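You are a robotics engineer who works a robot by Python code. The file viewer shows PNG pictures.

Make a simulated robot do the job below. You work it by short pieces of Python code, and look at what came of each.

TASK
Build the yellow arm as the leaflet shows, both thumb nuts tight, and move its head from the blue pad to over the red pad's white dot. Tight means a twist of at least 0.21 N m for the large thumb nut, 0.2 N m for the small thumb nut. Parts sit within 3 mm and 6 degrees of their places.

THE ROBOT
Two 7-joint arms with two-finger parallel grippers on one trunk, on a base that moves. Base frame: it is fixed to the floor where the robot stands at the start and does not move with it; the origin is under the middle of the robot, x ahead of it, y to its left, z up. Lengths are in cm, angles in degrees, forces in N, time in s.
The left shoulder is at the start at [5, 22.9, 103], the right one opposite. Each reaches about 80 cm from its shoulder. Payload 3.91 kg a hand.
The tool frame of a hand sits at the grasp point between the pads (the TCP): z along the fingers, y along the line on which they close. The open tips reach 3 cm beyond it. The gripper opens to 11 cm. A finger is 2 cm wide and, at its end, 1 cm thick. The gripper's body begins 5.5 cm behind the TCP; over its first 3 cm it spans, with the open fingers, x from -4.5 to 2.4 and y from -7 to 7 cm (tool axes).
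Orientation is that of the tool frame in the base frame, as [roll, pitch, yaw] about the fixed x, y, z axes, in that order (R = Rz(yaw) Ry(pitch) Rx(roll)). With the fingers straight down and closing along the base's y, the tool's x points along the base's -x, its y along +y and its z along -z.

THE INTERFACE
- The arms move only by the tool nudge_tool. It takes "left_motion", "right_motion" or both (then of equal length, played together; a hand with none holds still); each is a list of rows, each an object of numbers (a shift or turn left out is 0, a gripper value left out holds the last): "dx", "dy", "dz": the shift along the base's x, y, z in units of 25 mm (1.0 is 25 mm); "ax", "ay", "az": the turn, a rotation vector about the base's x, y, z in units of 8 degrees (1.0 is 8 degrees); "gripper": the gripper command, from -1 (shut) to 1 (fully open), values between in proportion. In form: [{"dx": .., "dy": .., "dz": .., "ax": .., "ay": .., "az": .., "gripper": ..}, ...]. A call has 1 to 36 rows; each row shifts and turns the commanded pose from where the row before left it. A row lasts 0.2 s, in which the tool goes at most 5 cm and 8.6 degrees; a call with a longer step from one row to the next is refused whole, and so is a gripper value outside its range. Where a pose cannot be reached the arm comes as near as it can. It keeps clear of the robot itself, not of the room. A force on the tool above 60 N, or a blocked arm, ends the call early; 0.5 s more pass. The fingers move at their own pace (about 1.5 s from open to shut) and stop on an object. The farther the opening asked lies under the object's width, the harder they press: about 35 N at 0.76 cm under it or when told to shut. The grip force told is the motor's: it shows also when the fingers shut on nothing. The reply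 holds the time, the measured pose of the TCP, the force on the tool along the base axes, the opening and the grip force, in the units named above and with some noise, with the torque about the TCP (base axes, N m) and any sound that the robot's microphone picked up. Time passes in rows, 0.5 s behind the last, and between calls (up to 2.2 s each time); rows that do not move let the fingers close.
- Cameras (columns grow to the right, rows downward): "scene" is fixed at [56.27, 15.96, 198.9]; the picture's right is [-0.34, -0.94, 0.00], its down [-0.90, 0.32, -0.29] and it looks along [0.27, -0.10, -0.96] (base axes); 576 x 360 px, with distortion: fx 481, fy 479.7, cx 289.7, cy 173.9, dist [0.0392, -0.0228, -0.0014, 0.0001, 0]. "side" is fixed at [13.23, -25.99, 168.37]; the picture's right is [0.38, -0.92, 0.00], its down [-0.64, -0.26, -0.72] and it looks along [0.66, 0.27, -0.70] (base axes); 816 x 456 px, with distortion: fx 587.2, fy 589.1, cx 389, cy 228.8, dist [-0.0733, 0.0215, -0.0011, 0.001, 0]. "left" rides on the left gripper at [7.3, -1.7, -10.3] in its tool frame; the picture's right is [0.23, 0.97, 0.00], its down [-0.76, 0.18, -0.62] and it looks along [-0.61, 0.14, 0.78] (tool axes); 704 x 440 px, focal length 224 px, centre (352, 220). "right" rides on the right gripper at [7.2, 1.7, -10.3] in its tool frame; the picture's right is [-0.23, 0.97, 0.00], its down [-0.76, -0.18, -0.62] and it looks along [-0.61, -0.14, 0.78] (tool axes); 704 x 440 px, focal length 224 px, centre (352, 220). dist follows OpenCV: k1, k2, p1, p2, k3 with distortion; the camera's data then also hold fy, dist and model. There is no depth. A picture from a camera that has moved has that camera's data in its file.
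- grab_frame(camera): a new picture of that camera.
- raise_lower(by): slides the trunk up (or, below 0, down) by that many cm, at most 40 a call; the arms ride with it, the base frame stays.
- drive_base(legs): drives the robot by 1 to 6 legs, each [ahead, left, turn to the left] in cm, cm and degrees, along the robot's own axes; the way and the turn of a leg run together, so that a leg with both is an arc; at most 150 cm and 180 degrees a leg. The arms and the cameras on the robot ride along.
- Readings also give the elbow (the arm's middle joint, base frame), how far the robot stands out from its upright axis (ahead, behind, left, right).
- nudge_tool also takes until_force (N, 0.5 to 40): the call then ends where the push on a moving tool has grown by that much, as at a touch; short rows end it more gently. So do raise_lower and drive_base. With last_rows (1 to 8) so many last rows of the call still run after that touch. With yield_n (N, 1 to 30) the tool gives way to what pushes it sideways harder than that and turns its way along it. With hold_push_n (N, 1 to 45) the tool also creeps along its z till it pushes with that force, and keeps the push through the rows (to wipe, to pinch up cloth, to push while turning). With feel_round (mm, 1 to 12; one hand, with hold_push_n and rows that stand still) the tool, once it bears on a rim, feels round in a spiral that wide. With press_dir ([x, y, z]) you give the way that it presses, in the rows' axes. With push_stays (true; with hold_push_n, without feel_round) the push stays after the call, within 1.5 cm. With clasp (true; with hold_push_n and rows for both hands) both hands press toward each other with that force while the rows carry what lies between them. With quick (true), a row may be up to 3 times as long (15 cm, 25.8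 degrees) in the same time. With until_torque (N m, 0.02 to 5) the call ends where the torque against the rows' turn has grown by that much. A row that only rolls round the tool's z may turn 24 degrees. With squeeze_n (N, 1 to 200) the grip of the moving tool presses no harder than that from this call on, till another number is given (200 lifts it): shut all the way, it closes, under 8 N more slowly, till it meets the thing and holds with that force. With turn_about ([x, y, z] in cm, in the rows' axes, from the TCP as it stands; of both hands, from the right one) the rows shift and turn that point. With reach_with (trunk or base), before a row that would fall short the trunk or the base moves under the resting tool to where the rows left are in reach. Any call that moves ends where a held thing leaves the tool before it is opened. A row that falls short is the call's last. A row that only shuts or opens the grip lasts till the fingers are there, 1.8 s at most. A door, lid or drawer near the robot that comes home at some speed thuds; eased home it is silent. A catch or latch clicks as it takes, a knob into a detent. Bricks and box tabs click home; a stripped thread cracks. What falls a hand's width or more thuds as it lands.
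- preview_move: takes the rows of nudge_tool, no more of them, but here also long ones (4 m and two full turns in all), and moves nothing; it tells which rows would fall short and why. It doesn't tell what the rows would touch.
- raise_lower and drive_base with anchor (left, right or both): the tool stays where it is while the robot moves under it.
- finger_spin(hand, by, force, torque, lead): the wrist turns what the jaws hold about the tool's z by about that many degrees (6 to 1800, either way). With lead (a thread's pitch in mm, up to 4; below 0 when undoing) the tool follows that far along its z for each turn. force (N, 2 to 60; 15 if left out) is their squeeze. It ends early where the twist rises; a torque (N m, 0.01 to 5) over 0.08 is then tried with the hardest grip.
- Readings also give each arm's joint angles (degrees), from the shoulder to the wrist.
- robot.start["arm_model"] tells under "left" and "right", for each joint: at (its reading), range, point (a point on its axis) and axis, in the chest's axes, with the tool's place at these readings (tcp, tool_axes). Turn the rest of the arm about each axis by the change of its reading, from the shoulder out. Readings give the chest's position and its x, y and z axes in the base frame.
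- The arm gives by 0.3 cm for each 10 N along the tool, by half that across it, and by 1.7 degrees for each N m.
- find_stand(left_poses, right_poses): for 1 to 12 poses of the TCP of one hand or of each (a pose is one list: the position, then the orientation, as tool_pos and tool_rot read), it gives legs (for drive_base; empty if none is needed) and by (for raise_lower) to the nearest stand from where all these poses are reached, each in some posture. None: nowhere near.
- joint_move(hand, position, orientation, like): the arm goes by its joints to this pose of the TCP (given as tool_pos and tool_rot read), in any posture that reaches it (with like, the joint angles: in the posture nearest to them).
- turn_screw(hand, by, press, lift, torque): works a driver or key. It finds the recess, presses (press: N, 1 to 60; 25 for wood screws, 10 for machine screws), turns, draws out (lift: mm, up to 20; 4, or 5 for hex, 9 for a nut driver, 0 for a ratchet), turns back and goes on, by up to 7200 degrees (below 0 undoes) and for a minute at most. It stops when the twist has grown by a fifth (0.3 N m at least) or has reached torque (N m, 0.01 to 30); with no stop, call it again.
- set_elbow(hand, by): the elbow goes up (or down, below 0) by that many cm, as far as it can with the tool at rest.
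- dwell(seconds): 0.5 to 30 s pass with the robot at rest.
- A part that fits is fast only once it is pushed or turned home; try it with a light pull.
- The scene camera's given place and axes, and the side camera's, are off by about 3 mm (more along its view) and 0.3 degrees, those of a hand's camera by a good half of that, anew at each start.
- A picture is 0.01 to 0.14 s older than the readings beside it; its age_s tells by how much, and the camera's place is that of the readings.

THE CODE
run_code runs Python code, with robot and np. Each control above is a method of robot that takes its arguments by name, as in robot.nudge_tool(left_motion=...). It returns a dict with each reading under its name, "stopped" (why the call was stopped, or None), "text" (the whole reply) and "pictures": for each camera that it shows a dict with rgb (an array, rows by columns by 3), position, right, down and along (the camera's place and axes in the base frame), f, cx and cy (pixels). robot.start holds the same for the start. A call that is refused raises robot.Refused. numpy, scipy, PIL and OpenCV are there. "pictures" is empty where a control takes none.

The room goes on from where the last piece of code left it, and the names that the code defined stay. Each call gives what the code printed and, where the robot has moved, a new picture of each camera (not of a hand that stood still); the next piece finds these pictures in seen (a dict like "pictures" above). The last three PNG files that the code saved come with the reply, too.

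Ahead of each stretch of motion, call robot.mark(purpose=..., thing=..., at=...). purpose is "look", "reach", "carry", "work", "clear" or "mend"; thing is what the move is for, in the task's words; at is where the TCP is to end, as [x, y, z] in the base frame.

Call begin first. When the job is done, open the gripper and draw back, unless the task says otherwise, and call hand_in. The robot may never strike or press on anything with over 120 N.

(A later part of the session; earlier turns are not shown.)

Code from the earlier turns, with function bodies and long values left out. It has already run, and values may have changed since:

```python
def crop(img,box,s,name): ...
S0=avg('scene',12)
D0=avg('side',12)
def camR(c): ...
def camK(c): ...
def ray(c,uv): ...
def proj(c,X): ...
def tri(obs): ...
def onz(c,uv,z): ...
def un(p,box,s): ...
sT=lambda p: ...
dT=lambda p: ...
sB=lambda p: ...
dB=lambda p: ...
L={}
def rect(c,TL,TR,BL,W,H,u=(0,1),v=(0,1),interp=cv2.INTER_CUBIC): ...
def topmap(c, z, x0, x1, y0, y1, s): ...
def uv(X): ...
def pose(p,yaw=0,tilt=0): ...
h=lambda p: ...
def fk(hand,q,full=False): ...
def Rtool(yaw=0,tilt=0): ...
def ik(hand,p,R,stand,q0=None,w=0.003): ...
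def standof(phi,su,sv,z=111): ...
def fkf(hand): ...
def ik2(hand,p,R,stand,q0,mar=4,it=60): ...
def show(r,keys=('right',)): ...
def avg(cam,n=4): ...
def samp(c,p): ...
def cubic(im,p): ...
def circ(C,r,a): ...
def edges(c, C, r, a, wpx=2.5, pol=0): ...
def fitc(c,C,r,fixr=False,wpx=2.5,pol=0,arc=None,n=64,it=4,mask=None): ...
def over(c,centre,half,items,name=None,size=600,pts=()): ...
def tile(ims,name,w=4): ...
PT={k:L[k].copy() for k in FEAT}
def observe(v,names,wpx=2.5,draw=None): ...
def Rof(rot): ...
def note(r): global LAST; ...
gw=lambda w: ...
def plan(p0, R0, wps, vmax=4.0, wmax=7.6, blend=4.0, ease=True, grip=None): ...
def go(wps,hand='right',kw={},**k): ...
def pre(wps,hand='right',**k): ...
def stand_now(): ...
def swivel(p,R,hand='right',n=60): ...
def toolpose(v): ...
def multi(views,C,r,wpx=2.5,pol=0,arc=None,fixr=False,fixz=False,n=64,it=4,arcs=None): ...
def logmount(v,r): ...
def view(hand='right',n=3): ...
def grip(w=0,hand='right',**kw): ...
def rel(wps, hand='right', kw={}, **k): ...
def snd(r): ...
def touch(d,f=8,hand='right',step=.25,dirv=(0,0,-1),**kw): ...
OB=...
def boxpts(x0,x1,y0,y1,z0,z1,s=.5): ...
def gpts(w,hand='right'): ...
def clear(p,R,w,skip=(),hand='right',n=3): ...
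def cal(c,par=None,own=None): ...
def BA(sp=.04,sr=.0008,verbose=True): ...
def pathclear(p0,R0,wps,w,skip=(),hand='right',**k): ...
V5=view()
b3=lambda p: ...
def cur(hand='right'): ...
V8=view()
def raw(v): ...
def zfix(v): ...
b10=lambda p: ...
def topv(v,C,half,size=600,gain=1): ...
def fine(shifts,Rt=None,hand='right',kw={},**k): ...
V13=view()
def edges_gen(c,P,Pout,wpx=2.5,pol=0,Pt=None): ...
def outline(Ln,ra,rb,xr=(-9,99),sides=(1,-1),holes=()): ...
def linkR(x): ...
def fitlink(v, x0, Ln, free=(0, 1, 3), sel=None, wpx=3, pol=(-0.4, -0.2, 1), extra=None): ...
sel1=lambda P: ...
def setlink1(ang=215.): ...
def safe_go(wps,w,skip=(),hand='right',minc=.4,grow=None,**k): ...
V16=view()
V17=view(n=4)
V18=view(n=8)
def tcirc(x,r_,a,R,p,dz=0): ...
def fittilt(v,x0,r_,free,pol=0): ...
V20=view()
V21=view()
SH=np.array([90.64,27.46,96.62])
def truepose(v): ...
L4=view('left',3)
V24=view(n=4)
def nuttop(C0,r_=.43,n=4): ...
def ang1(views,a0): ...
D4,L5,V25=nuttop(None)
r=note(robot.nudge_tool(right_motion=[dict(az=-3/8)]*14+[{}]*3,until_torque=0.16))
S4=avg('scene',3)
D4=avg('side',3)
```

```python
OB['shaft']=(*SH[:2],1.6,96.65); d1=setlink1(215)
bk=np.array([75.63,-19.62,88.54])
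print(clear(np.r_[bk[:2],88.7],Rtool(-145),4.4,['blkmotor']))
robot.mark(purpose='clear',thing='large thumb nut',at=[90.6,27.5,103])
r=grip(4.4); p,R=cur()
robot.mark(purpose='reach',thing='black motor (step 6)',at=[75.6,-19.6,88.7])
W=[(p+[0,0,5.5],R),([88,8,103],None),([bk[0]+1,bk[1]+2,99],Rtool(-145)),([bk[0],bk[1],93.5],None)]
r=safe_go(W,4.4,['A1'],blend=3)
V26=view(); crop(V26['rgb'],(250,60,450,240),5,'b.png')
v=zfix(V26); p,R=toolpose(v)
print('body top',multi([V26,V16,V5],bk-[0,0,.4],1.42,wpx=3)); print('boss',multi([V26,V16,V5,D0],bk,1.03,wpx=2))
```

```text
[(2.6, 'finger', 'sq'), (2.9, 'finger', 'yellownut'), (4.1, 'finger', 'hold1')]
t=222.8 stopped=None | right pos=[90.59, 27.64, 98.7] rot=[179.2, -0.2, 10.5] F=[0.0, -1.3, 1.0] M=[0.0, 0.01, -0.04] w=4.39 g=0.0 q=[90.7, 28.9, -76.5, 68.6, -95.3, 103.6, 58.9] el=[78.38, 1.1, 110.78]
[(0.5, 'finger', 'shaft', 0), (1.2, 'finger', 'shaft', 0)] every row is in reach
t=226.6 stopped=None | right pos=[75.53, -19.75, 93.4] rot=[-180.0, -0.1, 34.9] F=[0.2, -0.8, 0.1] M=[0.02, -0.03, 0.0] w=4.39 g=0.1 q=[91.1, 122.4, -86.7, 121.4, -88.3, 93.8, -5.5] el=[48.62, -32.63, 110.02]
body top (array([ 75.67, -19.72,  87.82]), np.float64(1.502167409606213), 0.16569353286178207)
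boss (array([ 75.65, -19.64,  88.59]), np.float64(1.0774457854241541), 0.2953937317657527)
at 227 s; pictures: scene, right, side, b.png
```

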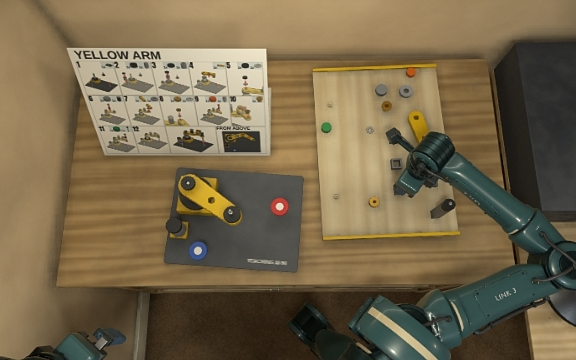

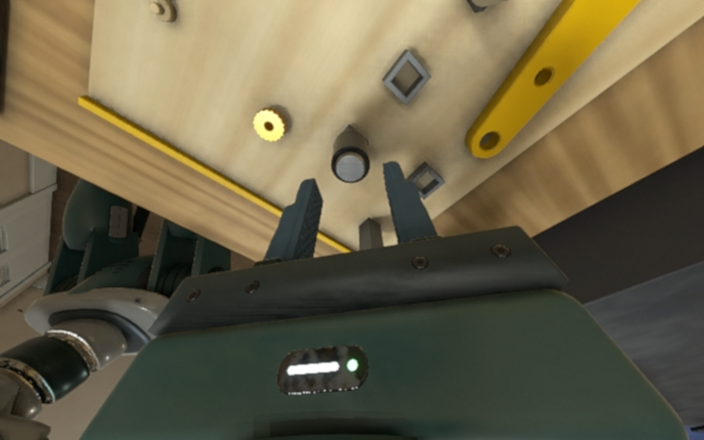

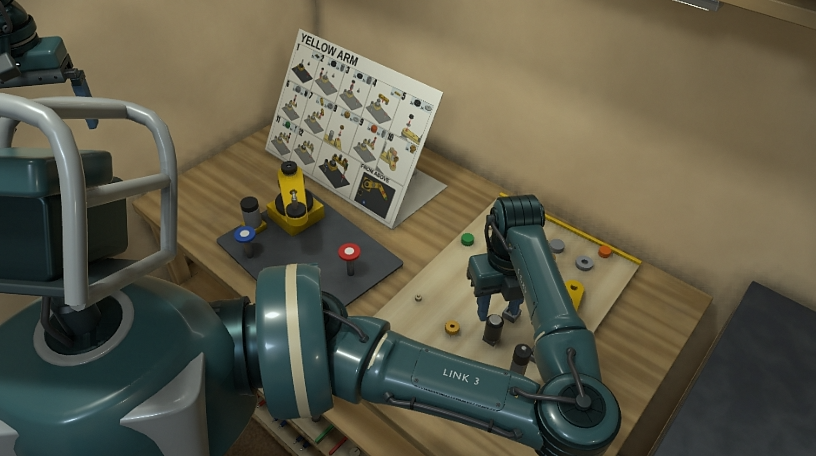

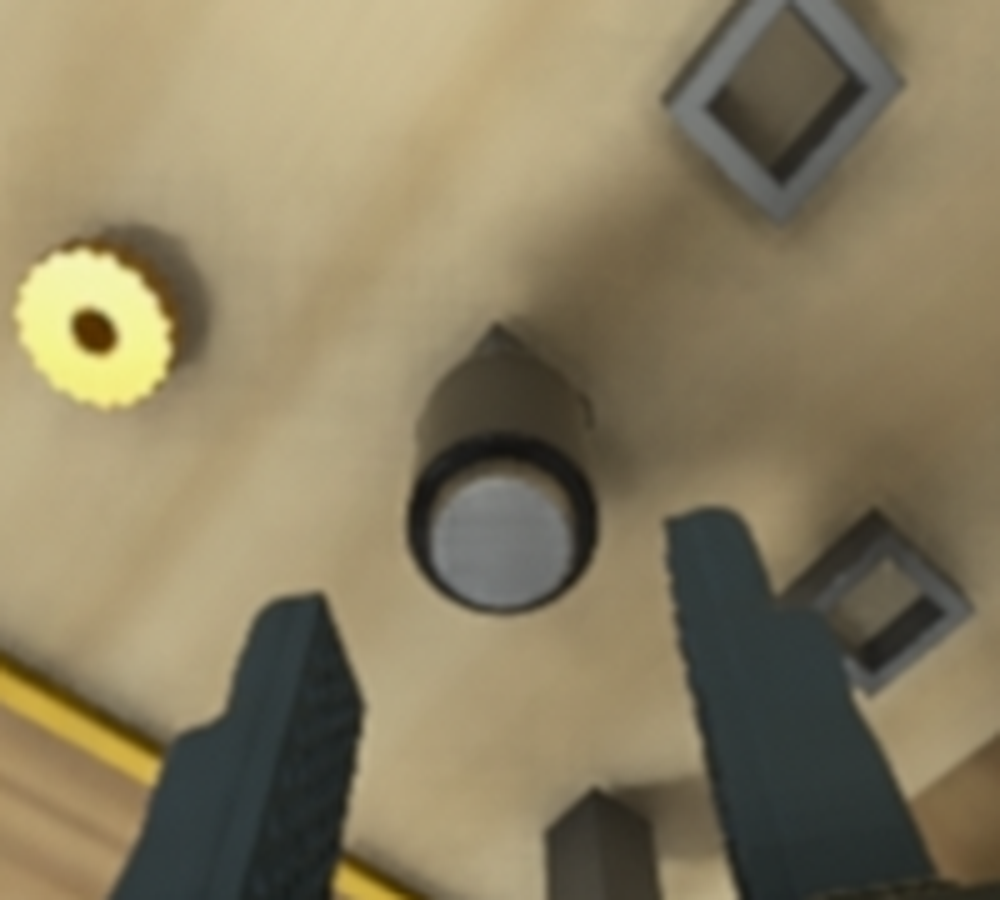

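```python
C,r_,m=multi([v],[75.65,-19.68,87.9],1.5,fixz=True,wpx=3); print(p,C,r_,m)
r=rel([np.r_[(C-p)[:2],88.5-p[2]]],vmax=2.5); r=grip(0)
v=zfix(view()); p,R=toolpose(v); C,r_,m=multi([v],C,1.5,fixz=True,wpx=3); min_=R.T@(C-p); print(min_,r_,m); print('bottom',R.T@(multi([v],np.r_[C[:2],84.25],1.5,fixz=True,fixr=True,arc=[(-20,100)])[0]-p))
a=over(cal(v),C,3.5,[(C,r_),(np.r_[C[:2],84.25],r_)])
assert 2.7<r['right_width']<3.1
OB['hold2']=(*bk[:2],1.7,84.2); del OB['blkmotor']
mh=PT['A1mid']
robot.mark(purpose='carry',thing='black motor into the long link',at=[float(mh[0]),float(mh[1]),99.3])
p,R=cur()
r=safe_go([(p+[0,0,10],R),([86,6,105],None),([mh[0]+2,mh[1]-3,105.5],None),([mh[0],mh[1],105.3],Rtool(-145))],3.0,blend=4)
V27=view(n=4); b=over(cal(V27),mh+[0,0,4],6,[(mh,.72)]); tile([a,b],'a.png')
```

```text
[ 75.58 -19.72  93.33] [ 75.71 -19.62  87.9 ] 1.4703334671617856 0.10611424059513379
t=227.7 stopped=None | right pos=[75.69, -19.55, 88.54] rot=[-180.0, -0.1, 34.9] F=[-0.4, 0.2, -0.5] M=[-0.03, 0.01, 0.0] w=4.39 g=0.0 q=[88.5, 121.8, -95.1, 121.0, -92.6, 84.1, -5.2] el=[48.68, -32.9, 110.81]
t=228.5 stopped=None | right pos=[75.68, -19.53, 88.55] rot=[-180.0, -0.1, 34.9] F=[0.6, 0.7, 0.1] M=[-0.02, 0.01, 0.01] w=2.9 g=34.7 q=[88.5, 121.8, -95.1, 121.1, -92.6, 84.1, -5.1] el=[48.68, -32.9, 110.81]
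[-0.17 -0.04  0.65] 1.4937543812308038 0.18082374279240693
bottom [-0.09  0.02  4.3 ]
[(2.4, 'finger', 'hold2', 0), (3.5, 'finger', 'hold2', 0)] every row is in reach
t=232.1 stopped=None | right pos=[85.56, 23.79, 105.34] rot=[179.9, 0.1, 35.3] F=[-1.1, 1.1, -1.1] M=[0.0, 0.03, 0.0] w=2.9 g=35.4 q=[105.3, 37.8, -86.8, 84.1, -79.0, 103.7, 42.9] el=[77.37, -4.22, 116.9]
at 232 s; pictures: scene, right, side, a.png
```

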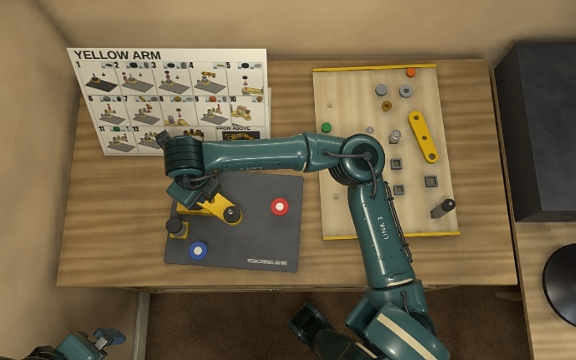

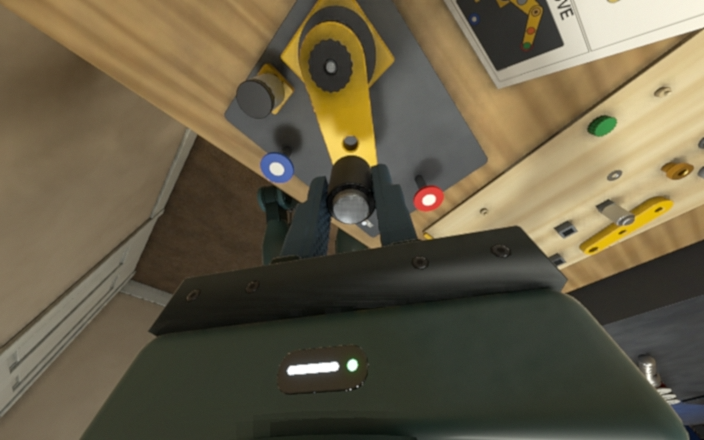

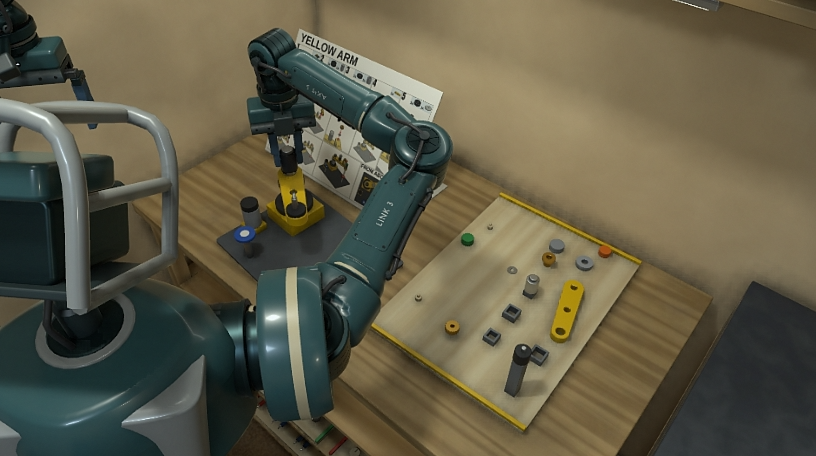

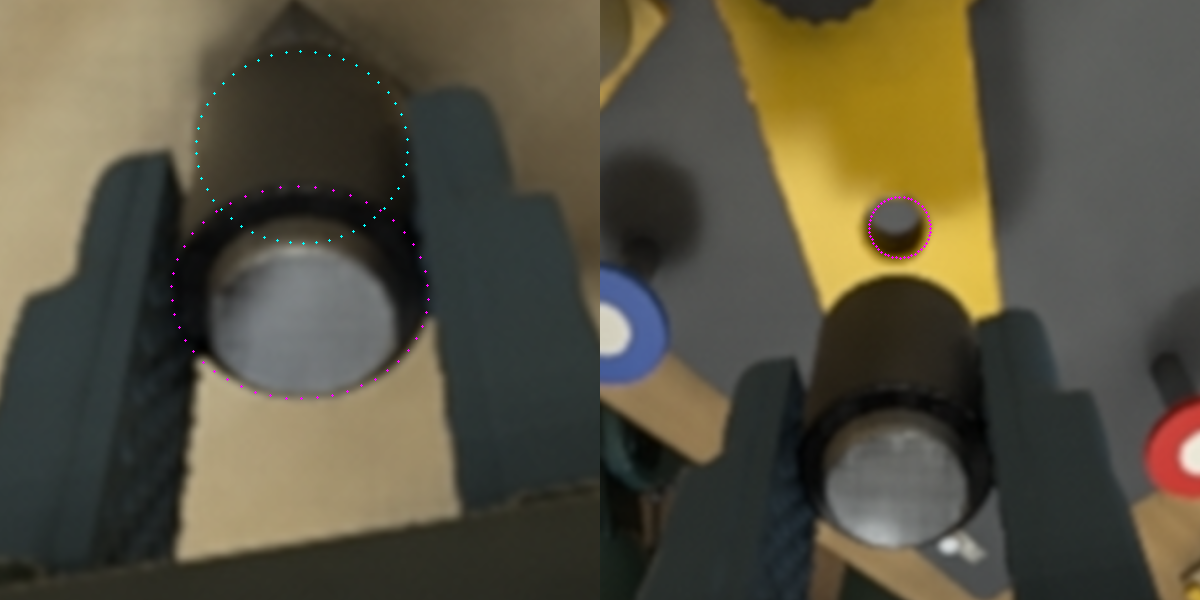

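```python
observe(V27,['red','blue','A1mid'],wpx=3); _=BA(verbose=False); p,R=truepose(V27); print(p)
Hh,rh,m=multi([V27],PT['A1mid'],.72,fixz=True); print(Hh,rh,m,PT['A1mid'])
Cb,rb,m=multi([V27],p+R@[-.1,0,4.3],1.47,fixz=True,fixr=True,arc=[(-20,100)]); print(Cb,R.T@(Cb-p),m)
Ct,rt,m=multi([V27],p+R@[-.1,0,0.0],1.03,fixz=True,arc=[(120,310)],pol=-1); print(Ct,rt,R.T@(Ct-p),m)
d=(Hh-(Cb+Ct)/2)[:2]; print(d); assert np.linalg.norm(Cb[:2]-Ct[:2])<.2
r=rel([np.r_[d,-2],np.r_[d,96.9-Cb[2]]],vmax=2.5)
r=touch(2.6,10,step=.25)
```

```text
[ 85.52  23.88 105.36]
[85.57 23.93 95.  ] 0.7271195660969602 0.16767324514779858 [85.56 23.93 95.  ]
[ 85.5   23.81 101.06] [-0.05  0.04  4.3 ] 0.03359846615725365
[ 85.48  23.82 105.36] 1.0167331445711516 [-0.06  0.03 -0.  ] 0.10124835951843987
[0.08 0.12]
t=233.4 stopped=None | right pos=[85.56, 24.15, 101.22] rot=[-180.0, 0.2, 35.3] F=[0.4, -0.5, -0.8] M=[0.02, -0.01, -0.02] w=2.9 g=35.4 q=[101.1, 38.9, -88.2, 86.5, -81.7, 99.4, 43.5] el=[78.08, -4.47, 115.14]
t=236.0 stopped=stopped in row 11 (right hand): the force on the tool changed by as much as was asked; the commanded pose now lies on the row's line, as far along as the tool got | right pos=[85.64, 23.95, 99.47] rot=[-180.0, 0.2, 35.4] F=[-4.3, -3.2, 0.3] M=[0.06, -0.03, 0.01] w=2.9 g=35.4 q=[99.5, 39.4, -88.6, 87.7, -82.8, 97.8, 43.8] el=[78.18, -4.76, 114.39]
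   >> heard: snap
   >> stopped in row 11 (right hand): the force on the tool changed by as much as was asked; the commanded pose now lies on the row's line, as far along as the tool got
at 236 s; pictures: scene, right, side
```

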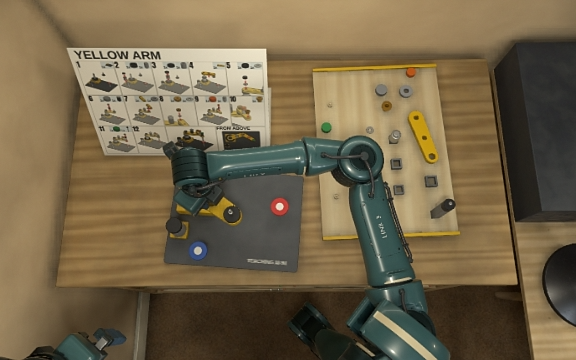

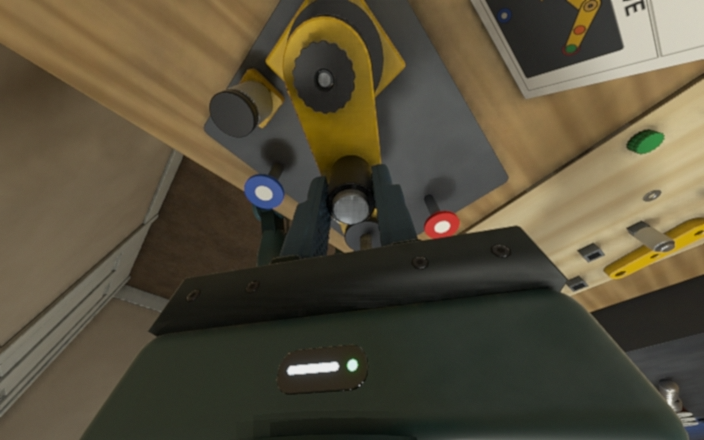

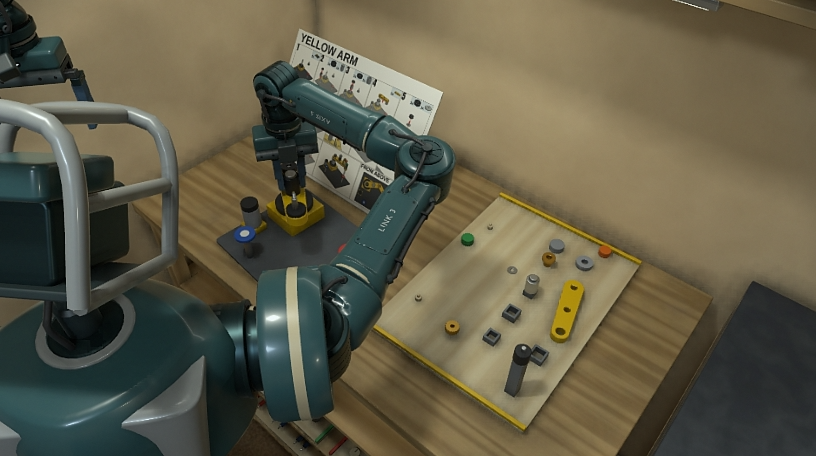

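```python
OB['Amotor']=(*PT['A1mid'][:2],1.5,99.5)
gc,rg,m=multi([V13,V21,V8,D0,S0],L['greycap'],1.47,wpx=3); print(gc,rg,m,L['greycap'])
print(clear(np.r_[gc[:2],86.1],Rtool(-40),4.2,['greycap']))
robot.mark(purpose='clear',thing='black motor',at=[85.6,23.9,104])
r=grip(4.2); p,R=cur()
robot.mark(purpose='reach',thing='grey cap (step 6)',at=[float(gc[0]),float(gc[1]),86.1])
W=[(p+[0,0,5.5],R),([90,4,102],None),([gc[0]-3,gc[1]+3,95],Rtool(-40)),([gc[0],gc[1],90.3],None)]
_=pre(W+[(np.r_[gc[:2],86.1],None)],blend=3)
r=safe_go(W,4.2,['A1'],blend=3)
V28=view(); crop(V28['rgb'],(200,40,500,260),4,'b.png')
```

```text
[102.2  -26.08  84.15] 1.4795192232331171 0.1491395563812989 [102.14 -26.02  84.  ]
[(1.6, 'finger', 'greyring'), (2.2, 'finger', 'brass'), (4.1, 'finger', 'rim25')]
t=237.0 stopped=None | right pos=[85.56, 24.01, 99.49] rot=[-180.0, 0.1, 35.4] F=[-1.1, -0.5, 1.5] M=[-0.01, -0.03, 0.0] w=4.19 g=0.1 q=[99.5, 39.4, -88.6, 87.7, -82.8, 97.8, 43.8] el=[78.02, -4.56, 114.36]
20 every row is in reach
[(0.5, 'finger', 'Amotor', 0), (0.5, 'finger', 'Amotor', 0)] every row is in reach
t=241.3 stopped=None | right pos=[102.38, -26.03, 90.05] rot=[-180.0, -0.1, 139.8] F=[0.3, 0.6, -0.3] M=[-0.03, 0.01, 0.01] w=4.19 g=0.0 q=[85.3, 68.2, -84.1, 28.2, -92.2, 89.4, -149.5] el=[73.16, -19.15, 109.8]
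at 241 s; pictures: scene, right, side, b.png
```

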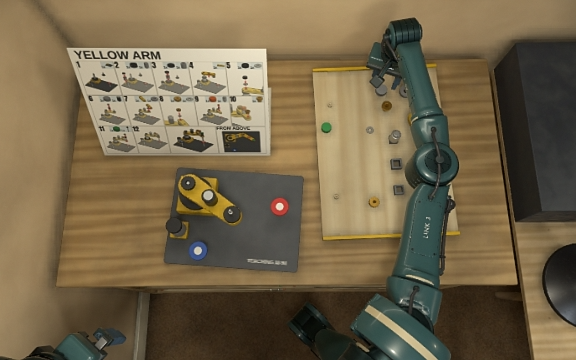

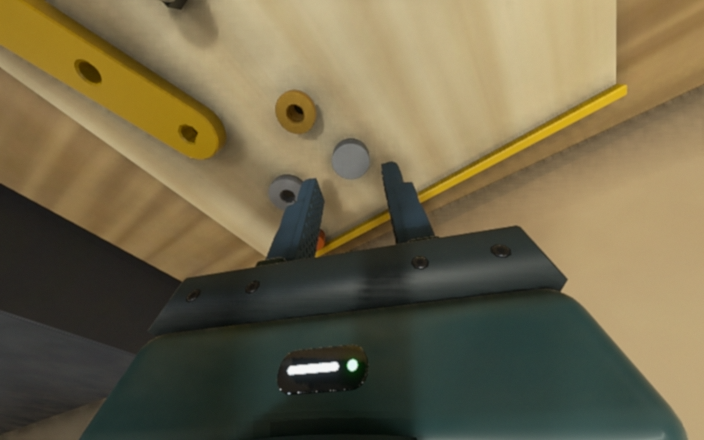

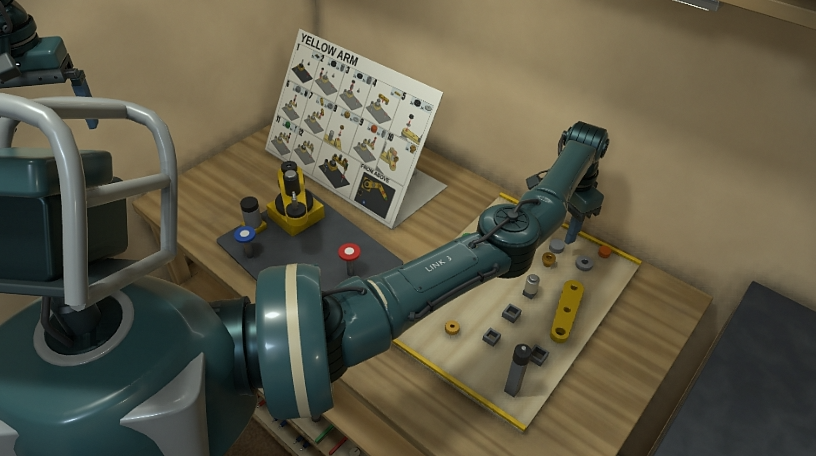

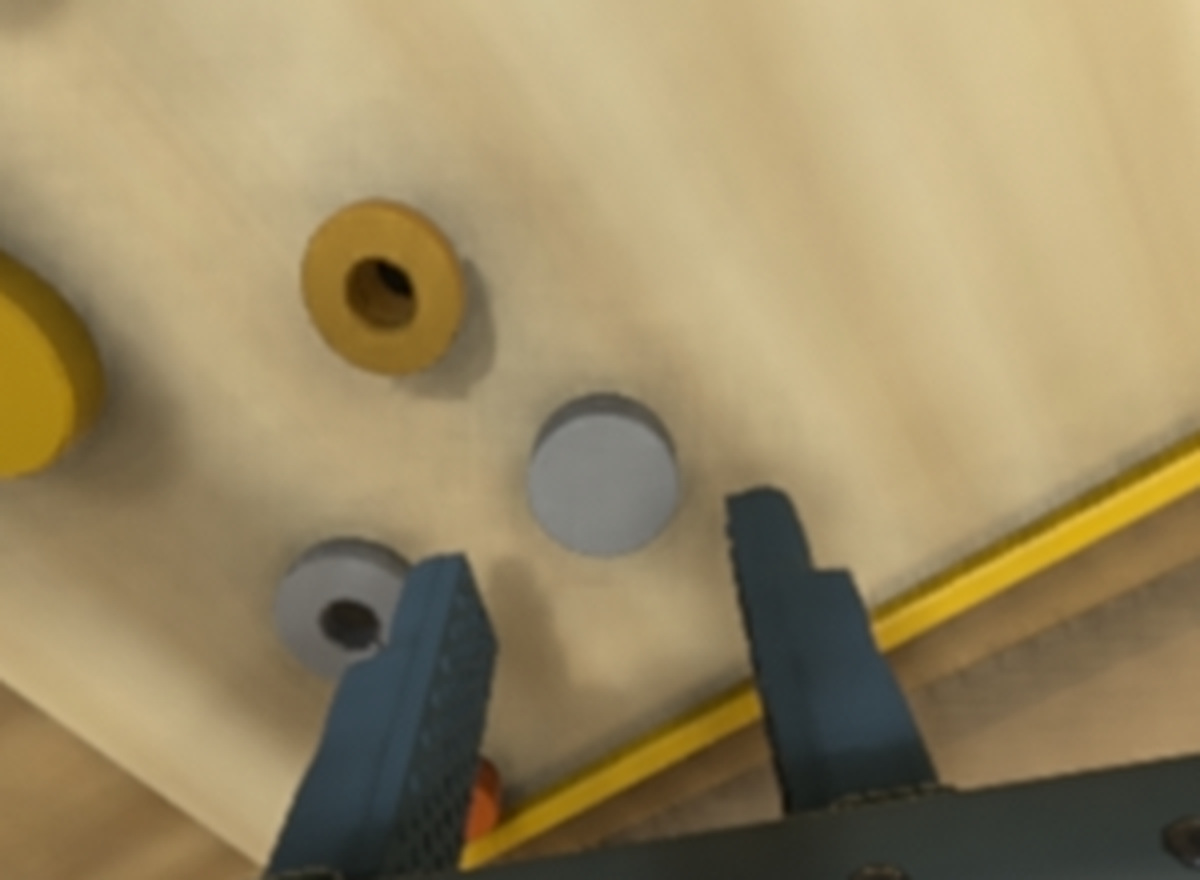

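```python
v=zfix(V28); p,R=toolpose(v); C,r_,m=multi([v],[102.2,-26.08,84.12],1.48,fixz=True,wpx=3); print(p,C,r_,m)
r=rel([np.r_[(C-p)[:2],86.1-p[2]]],vmax=2.5); r=grip(0)
v=zfix(view()); p,R=toolpose(v); C,r_,m=multi([v],C,1.48,fixz=True,wpx=3); cin=R.T@(C-p); print(cin,r_,m); print('bottom',R.T@(multi([v],np.r_[C[:2],82.9],1.48,fixz=True,fixr=True,arc=[(80,200)])[0]-p))
a=over(cal(v),C,3.5,[(C,r_),(np.r_[C[:2],82.9],r_)])
assert 2.7<r['right_width']<3.1
del OB['greycap']
mh=PT['A1mid']
robot.mark(purpose='carry',thing='grey cap onto the black motor',at=[float(mh[0]),float(mh[1]),102.7])
p,R=cur(); tx=Rtool(-40)[:,0]
r=safe_go([(p+[-1,.5,7],R),([91,2,104],None),(np.r_[mh[:2],106.3]-.6*tx,Rtool(-40))],3.0,blend=4)
V29=view(n=4); b=over(cal(V29),mh+[0,0,6],5,[(mh,1.47),(mh+[0,0,3.75],1.47),(mh+[0,0,4.4],1.03)]); tile([a,b],'a.png')
```

```text
[102.35 -26.18  90.12] [102.23 -26.09  84.12] 1.4872854337960482 0.12399283608018499
t=242.4 stopped=None | right pos=[102.18, -26.09, 86.06] rot=[-179.9, 0.0, 139.7] F=[0.4, 0.1, -0.4] M=[0.01, 0.01, 0.0] w=4.19 g=0.1 q=[78.6, 67.6, -83.4, 27.8, -88.7, 84.5, -149.4] el=[73.18, -19.01, 107.87]
t=243.2 stopped=None | right pos=[102.16, -26.1, 86.06] rot=[-179.9, 0.0, 139.7] F=[0.6, 0.0, -0.4] M=[0.02, -0.03, -0.04] w=2.92 g=35.6 q=[78.6, 67.6, -83.4, 27.8, -88.7, 84.5, -149.4] el=[73.27, -18.76, 108.15]
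[0.04 0.03 1.95] 1.4705705767799269 0.09584424679952533
bottom [0.01 0.04 3.17]
[(1.8, 'finger', 'brass', 0), (2.0, 'finger', 'brass', 0)] every row is in reach
t=247.1 stopped=None | right pos=[86.09, 23.45, 106.32] rot=[179.8, 0.0, 140.0] F=[-0.5, -0.8, -0.8] M=[0.03, 0.0, 0.0] w=2.92 g=35.1 q=[104.8, 37.7, -84.9, 82.5, -80.0, 105.2, -63.0] el=[77.79, -4.18, 117.1]
at 247 s; pictures: scene, right, side, a.png
```

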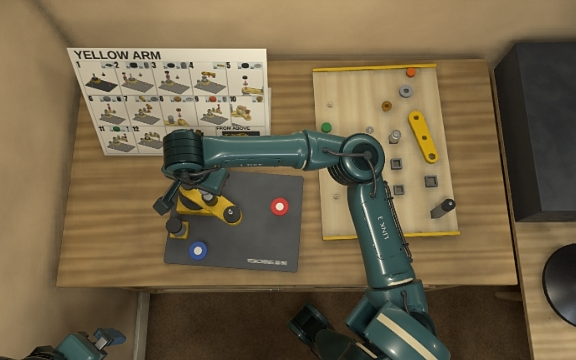

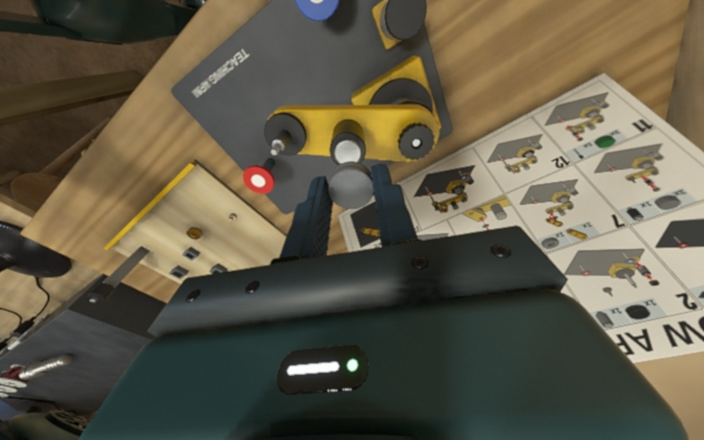

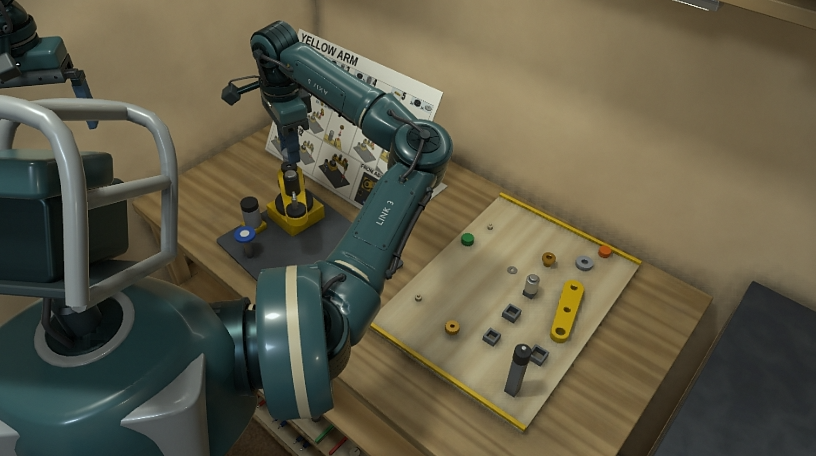

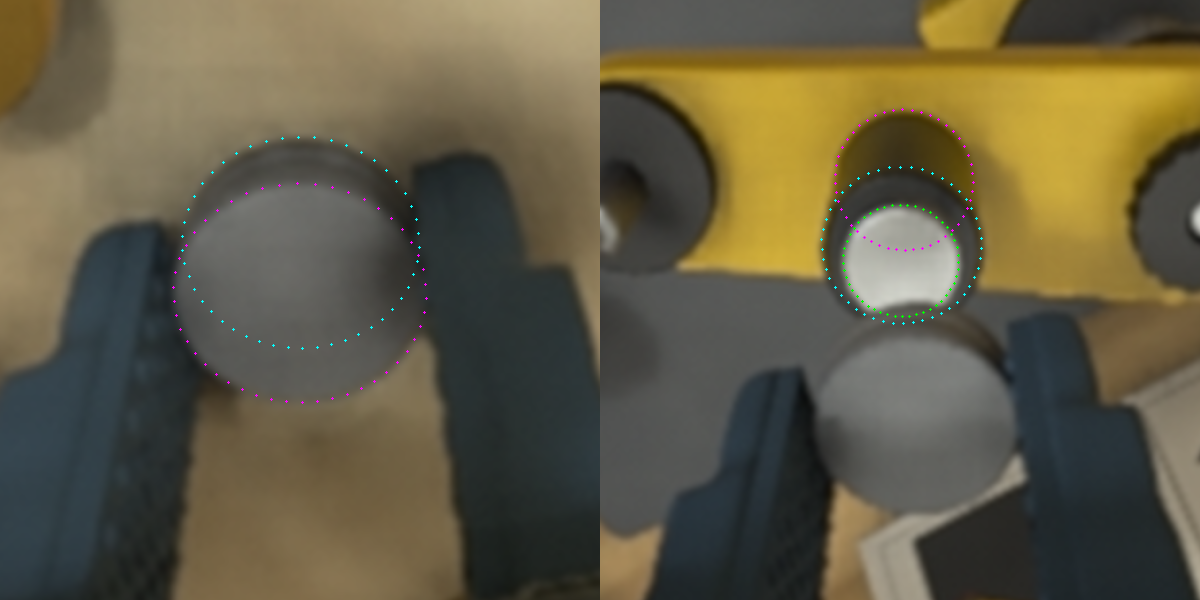

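```python
observe(V29,['red'],wpx=3); _=BA(verbose=False); p,R=truepose(V29); print(p)
Tb,rt,m=multi([V29],[mh[0],mh[1],99.4],1.03,fixz=True,arc=[(10,270)],pol=-1); print(Tb,rt,m)
print('base',multi([V29],[mh[0],mh[1],95.05],1.47,fixz=True,fixr=True,arc=[(80,200)]))
C,r_,m=multi([V29],p+R@cin,1.47,fixz=True,fixr=True,arc=[(-100,20)]); print(C,R.T@(C-p),m); C=p+R@((R.T@(C-p)+cin)/2)
d=(Tb-C)[:2]; print(d)
r=rel([np.r_[d,-1.5],np.r_[d,103.3-p[2]]],vmax=2)
r=touch(1.7,12,step=.2)
```

```text
[ 86.09  23.62 106.38]
[85.58 23.87 99.4 ] 1.0421732252905427 0.10193492421170887
base (array([85.57, 23.9 , 95.05]), np.float64(1.4700014928153422), 0.034162540789446125)
[ 86.07  23.71 104.43] [0.06 0.05 1.95] 0.10561099930249689
[-0.5   0.18]
t=248.2 stopped=None | right pos=[85.55, 23.71, 103.22] rot=[179.8, 0.0, 140.0] F=[-0.1, -0.2, 0.2] M=[0.02, 0.0, -0.01] w=2.92 g=34.8 q=[101.8, 39.0, -85.7, 86.3, -81.5, 102.0, -61.3] el=[77.91, -4.95, 115.68]
t=250.8 stopped=stopped in row 9 (right hand): the force on the tool changed by as much as was asked; the commanded pose now lies on the row's line, as far along as the tool got | right pos=[85.65, 23.86, 102.43] rot=[179.6, -0.2, 140.2] F=[-0.1, 2.7, 2.7] M=[-0.12, 0.12, -0.01] w=2.92 g=35.4 q=[100.8, 39.3, -85.8, 86.8, -82.1, 101.0, -61.2] el=[77.85, -4.56, 115.26]
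   >> heard: snap
   >> stopped in row 9 (right hand): the force on the tool changed by as much as was asked; the commanded pose now lies on the row's line, as far along as the tool got
at 251 s; pictures: scene, right, side
```

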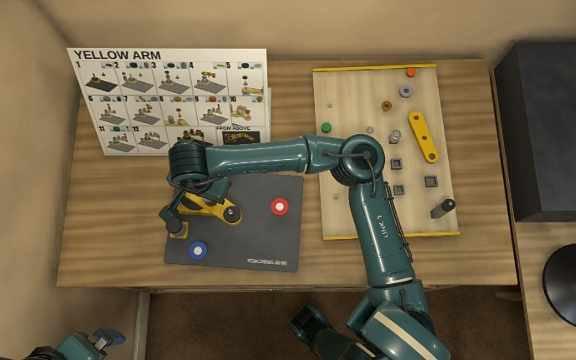

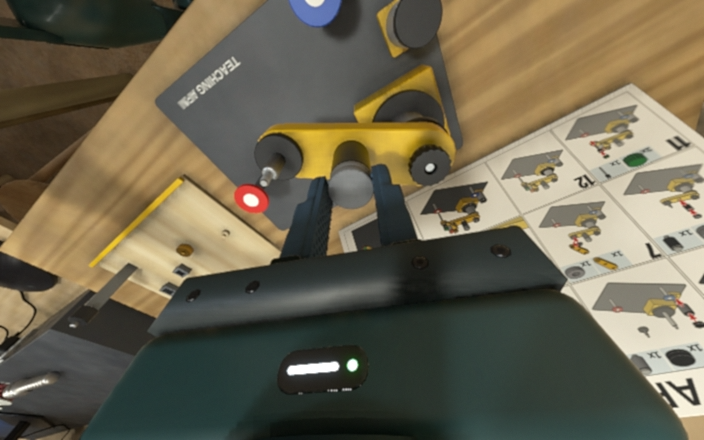

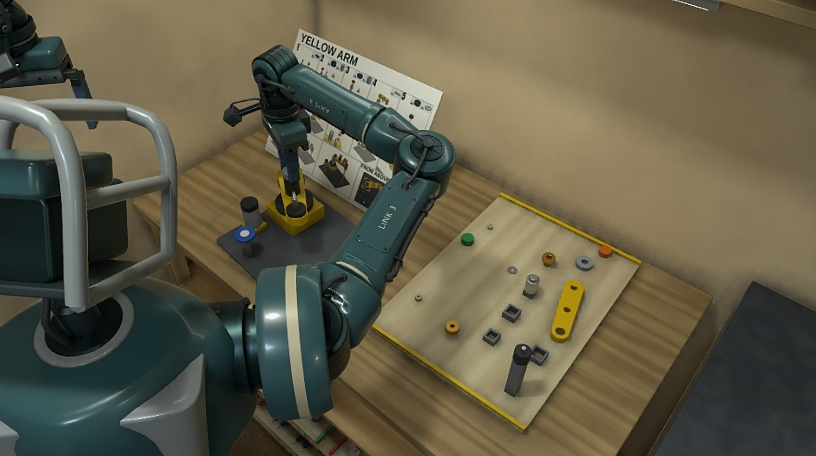

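```python
def onx(v,uvp,x=1.0):
    p,R=toolpose(raw(v)); o,d=ray(cal(raw(v)),uvp); o=R.T@(o-p); d=R.T@d; return o+d*(x-o[0])/d[0]
b=lambda q:un(q,(200,40),4)
for n,q in dict(tipin=(727,497),tipout=(785,490),stepin=(815,570),stepout=(849,571),topout=(937,785),topin=(786,805),Ltipin=(464,554),Ltipout=(415,567),Lstepout=(347,668),Ltopout=(265,865)).items(): print(n,onx(V28,b(q)))
E0=np.r_[SH[:2]+12*d1,95.85]
Ed,rd,m=multi([V17,V18,V20,V24,V25 if False else V29],E0,1.87,wpx=3); print('elbow disc',Ed,rd,m,np.linalg.norm(Ed[:2]-SH[:2]),np.degrees(np.arctan2(*(Ed-SH)[1::-1]))%360)
Et,rt,m=multi([V17,V18,V20,V24,V29],np.r_[Ed[:2],99.6],.24,wpx=3); print('tip',Et,rt,m)
tile([over(cal(q),np.r_[Ed[:2],98],2.8,[(Ed,rd),(Et,rt),(np.r_[Ed[:2],98.1],.55)],size=500) for q in (V17,V18,V20,V24,V29,L4)],'a.png',3)
x2,m,X=fitlink(V28,[91.57,-31.2,84.35,177,0,0,1.9,1.5],10.9,free=(0,1,3,6,7),sel=lambda P:(P[:,1]>0)|(P[:,0]<-.5)); print(x2,m)
x2b,m,Xb=fitlink(V5,x2,10.9,free=(0,1,3,6,7),sel=lambda P:(P[:,1]>0)); print(x2b,m)
tile([over(cal(V28),x2[:3]+[-2,0,0],6,[X,(x2[:3],.6)],size=700),over(cal(V26),x2[:3]+[-7,0,0],7,[X,(x2[:3],.6)],size=700)],'b.png')
```

```text
tipin [1.   2.25 2.78]
tipout [1.   3.14 2.6 ]
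stepin [1.   3.15 0.08]
stepout [ 1.    3.56 -0.11]
topout [ 1.    3.53 -4.22]
topin [ 1.    2.11 -4.16]
Ltipin [ 1.   -2.11  2.75]
Ltipout [ 1.   -2.95  2.65]
Lstepout [ 1.   -3.48 -0.06]
Ltopout [ 1.   -3.53 -3.79]
elbow disc [80.82 20.61 95.99] 1.8416119036979095 0.19573101686085856 11.974844213999177 214.91212487064536
tip [80.85 20.64 99.77] 0.27856754162554576 0.19120141933627344
code43:11: RuntimeWarning: invalid value encountered in arcsin
  P=[];N=[]; b=np.arcsin((ra-rb)/Ln)
[ 91.66 -31.1   84.35 211.61   0.     0.     1.96  -4.41] 0.04441454009633161
[ 91.73 -30.76  84.35 248.86   0.     0.     2.24  -8.19] 0.021628645293059634
at 251 s; pictures: a.png, b.png
```

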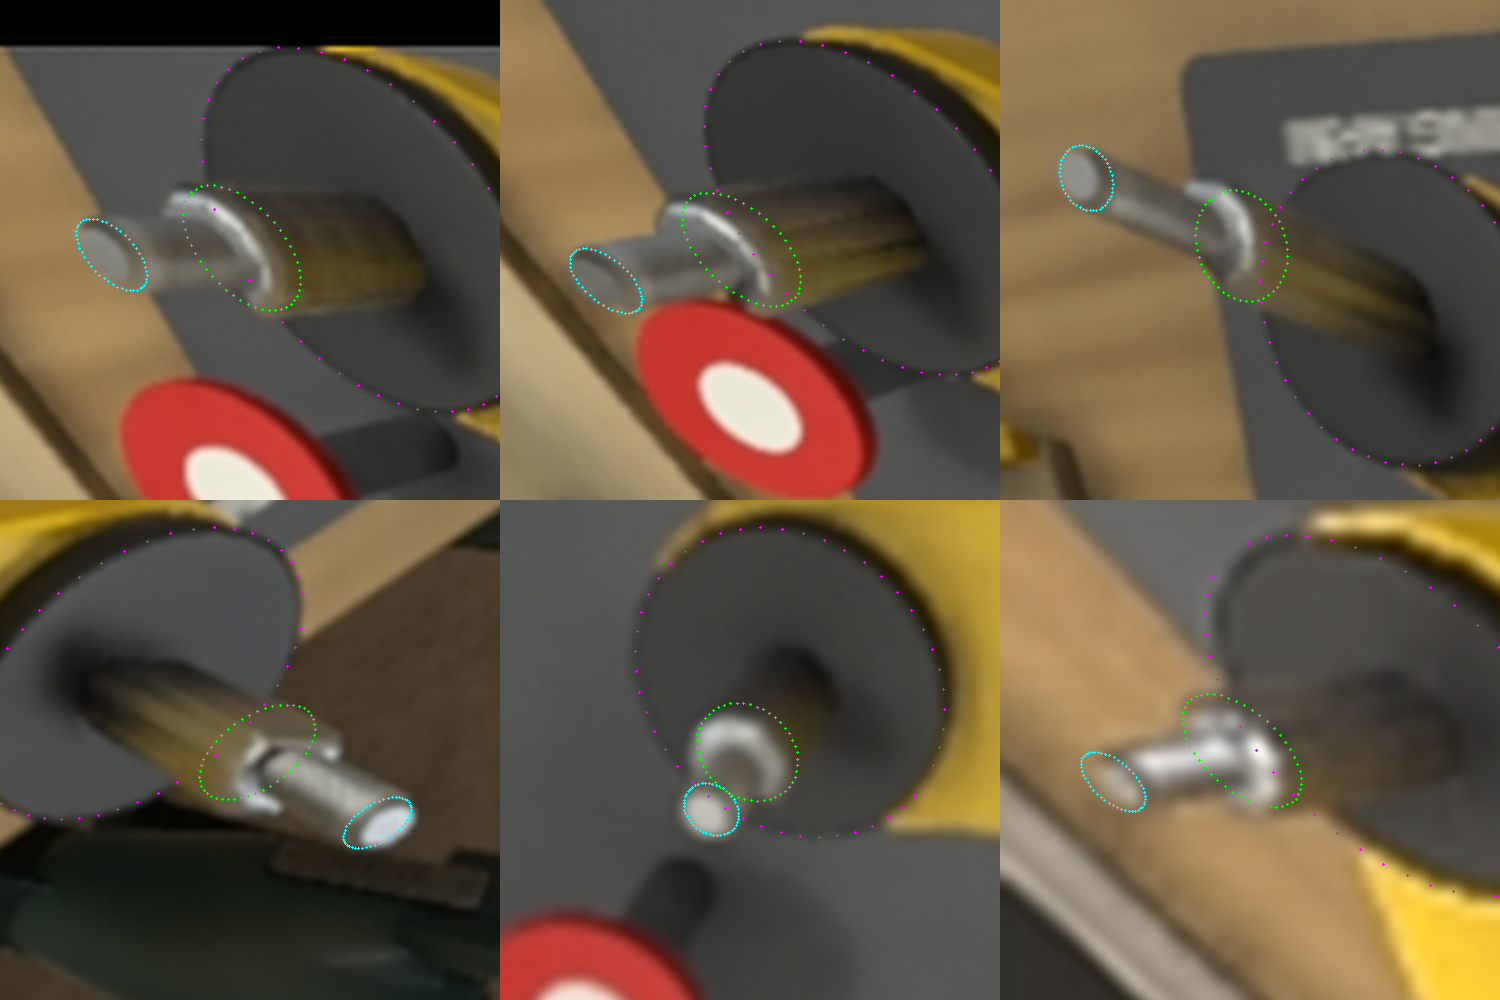

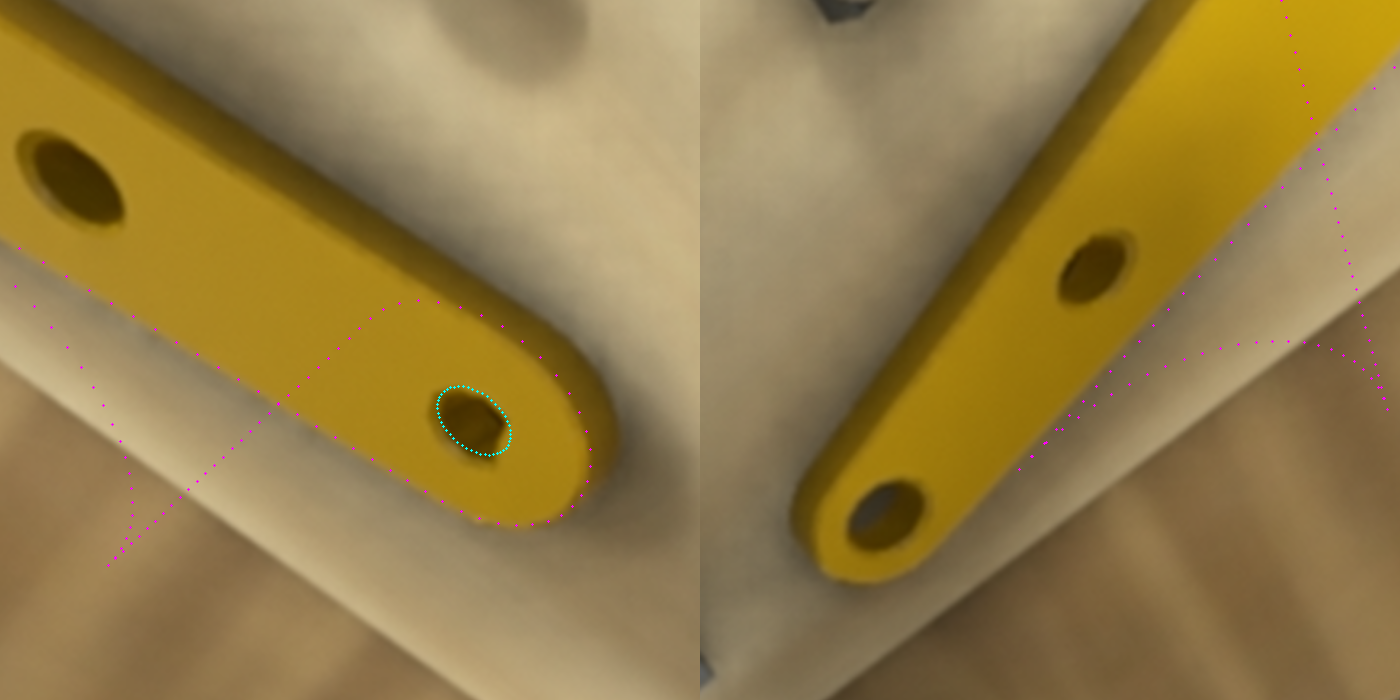

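```python
def gpts(w,hand='right'):
    sy=1 if hand=='right' else -1; f=np.r_[boxpts(-1,1,w/2,w/2+1.03,0.2,3),boxpts(-1,1,w/2,w/2+1.47,-4.2,0.2),boxpts(-1.3,1.3,w/2-.1,w/2+2,-5.5,-4.2)]
    return {'finger':np.r_[f,f*[1,-1,1]],'body':np.r_[boxpts(-4.5,2.4,-7,7,-8.5,-5.5),boxpts(-5,4,-7.5,7.5,-14,-8.5)],'cam':boxpts(5.5,10.5,sy*1.7-2.5,sy*1.7+2.5,-13,-8.5)}
EL=np.array([80.83,20.62,99.75]); OB['Amotor']=(*PT['A1mid'][:2],1.5,100.55); OB['Astud']=(*EL[:2],.6,99.8); OB['Adisc']=(*EL[:2],1.9,95.95)
gr=PT['greyring']; print(clear(np.r_[gr[:2],86.05],Rtool(-40),4.6,['greyring']))
robot.mark(purpose='clear',thing='grey cap',at=[85.6,23.9,106])
r=grip(4.6); p,R=cur()
robot.mark(purpose='reach',thing='small grey ring (step 7)',at=[float(gr[0]),float(gr[1]),86.05])
W=[(p+[0,0,4],R),([90,0,102],None),([gr[0]-3,gr[1]+3,95],Rtool(-40)),([gr[0],gr[1],90],None)]
_=pre(W+[(np.r_[gr[:2],86.0],None)],blend=3)
assert 'every row' in _['text']
r=safe_go(W,4.6,['A1'],blend=3)
V30=view(); crop(V30['rgb'],(150,0,500,260),4,'b.png')
```

```text
[(3.9, 'finger', 'orange'), (4.0, 'finger', 'L2_0'), (4.2, 'finger', 'brass')]
t=251.7 stopped=None | right pos=[85.66, 23.85, 102.43] rot=[-180.0, -0.1, 140.2] F=[-0.4, -0.2, 0.2] M=[-0.01, 0.0, 0.01] w=4.6 g=0.1 q=[100.8, 39.1, -85.8, 86.6, -82.0, 101.2, -61.1] el=[78.21, -4.62, 115.47]
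19 every row is in reach
[(0.7, 'finger', 'Amotor', 0), (1.3, 'finger', 'Amotor', 0)] every row is in reach
t=255.8 stopped=None | right pos=[99.84, -32.13, 89.78] rot=[179.8, 0.1, 139.8] F=[0.4, 0.4, -0.8] M=[0.01, 0.0, 0.04] w=4.6 g=0.0 q=[83.5, 72.5, -83.8, 24.3, -90.8, 88.1, -157.6] el=[72.22, -20.9, 110.1]
at 256 s; pictures: scene, right, side, b.png
```

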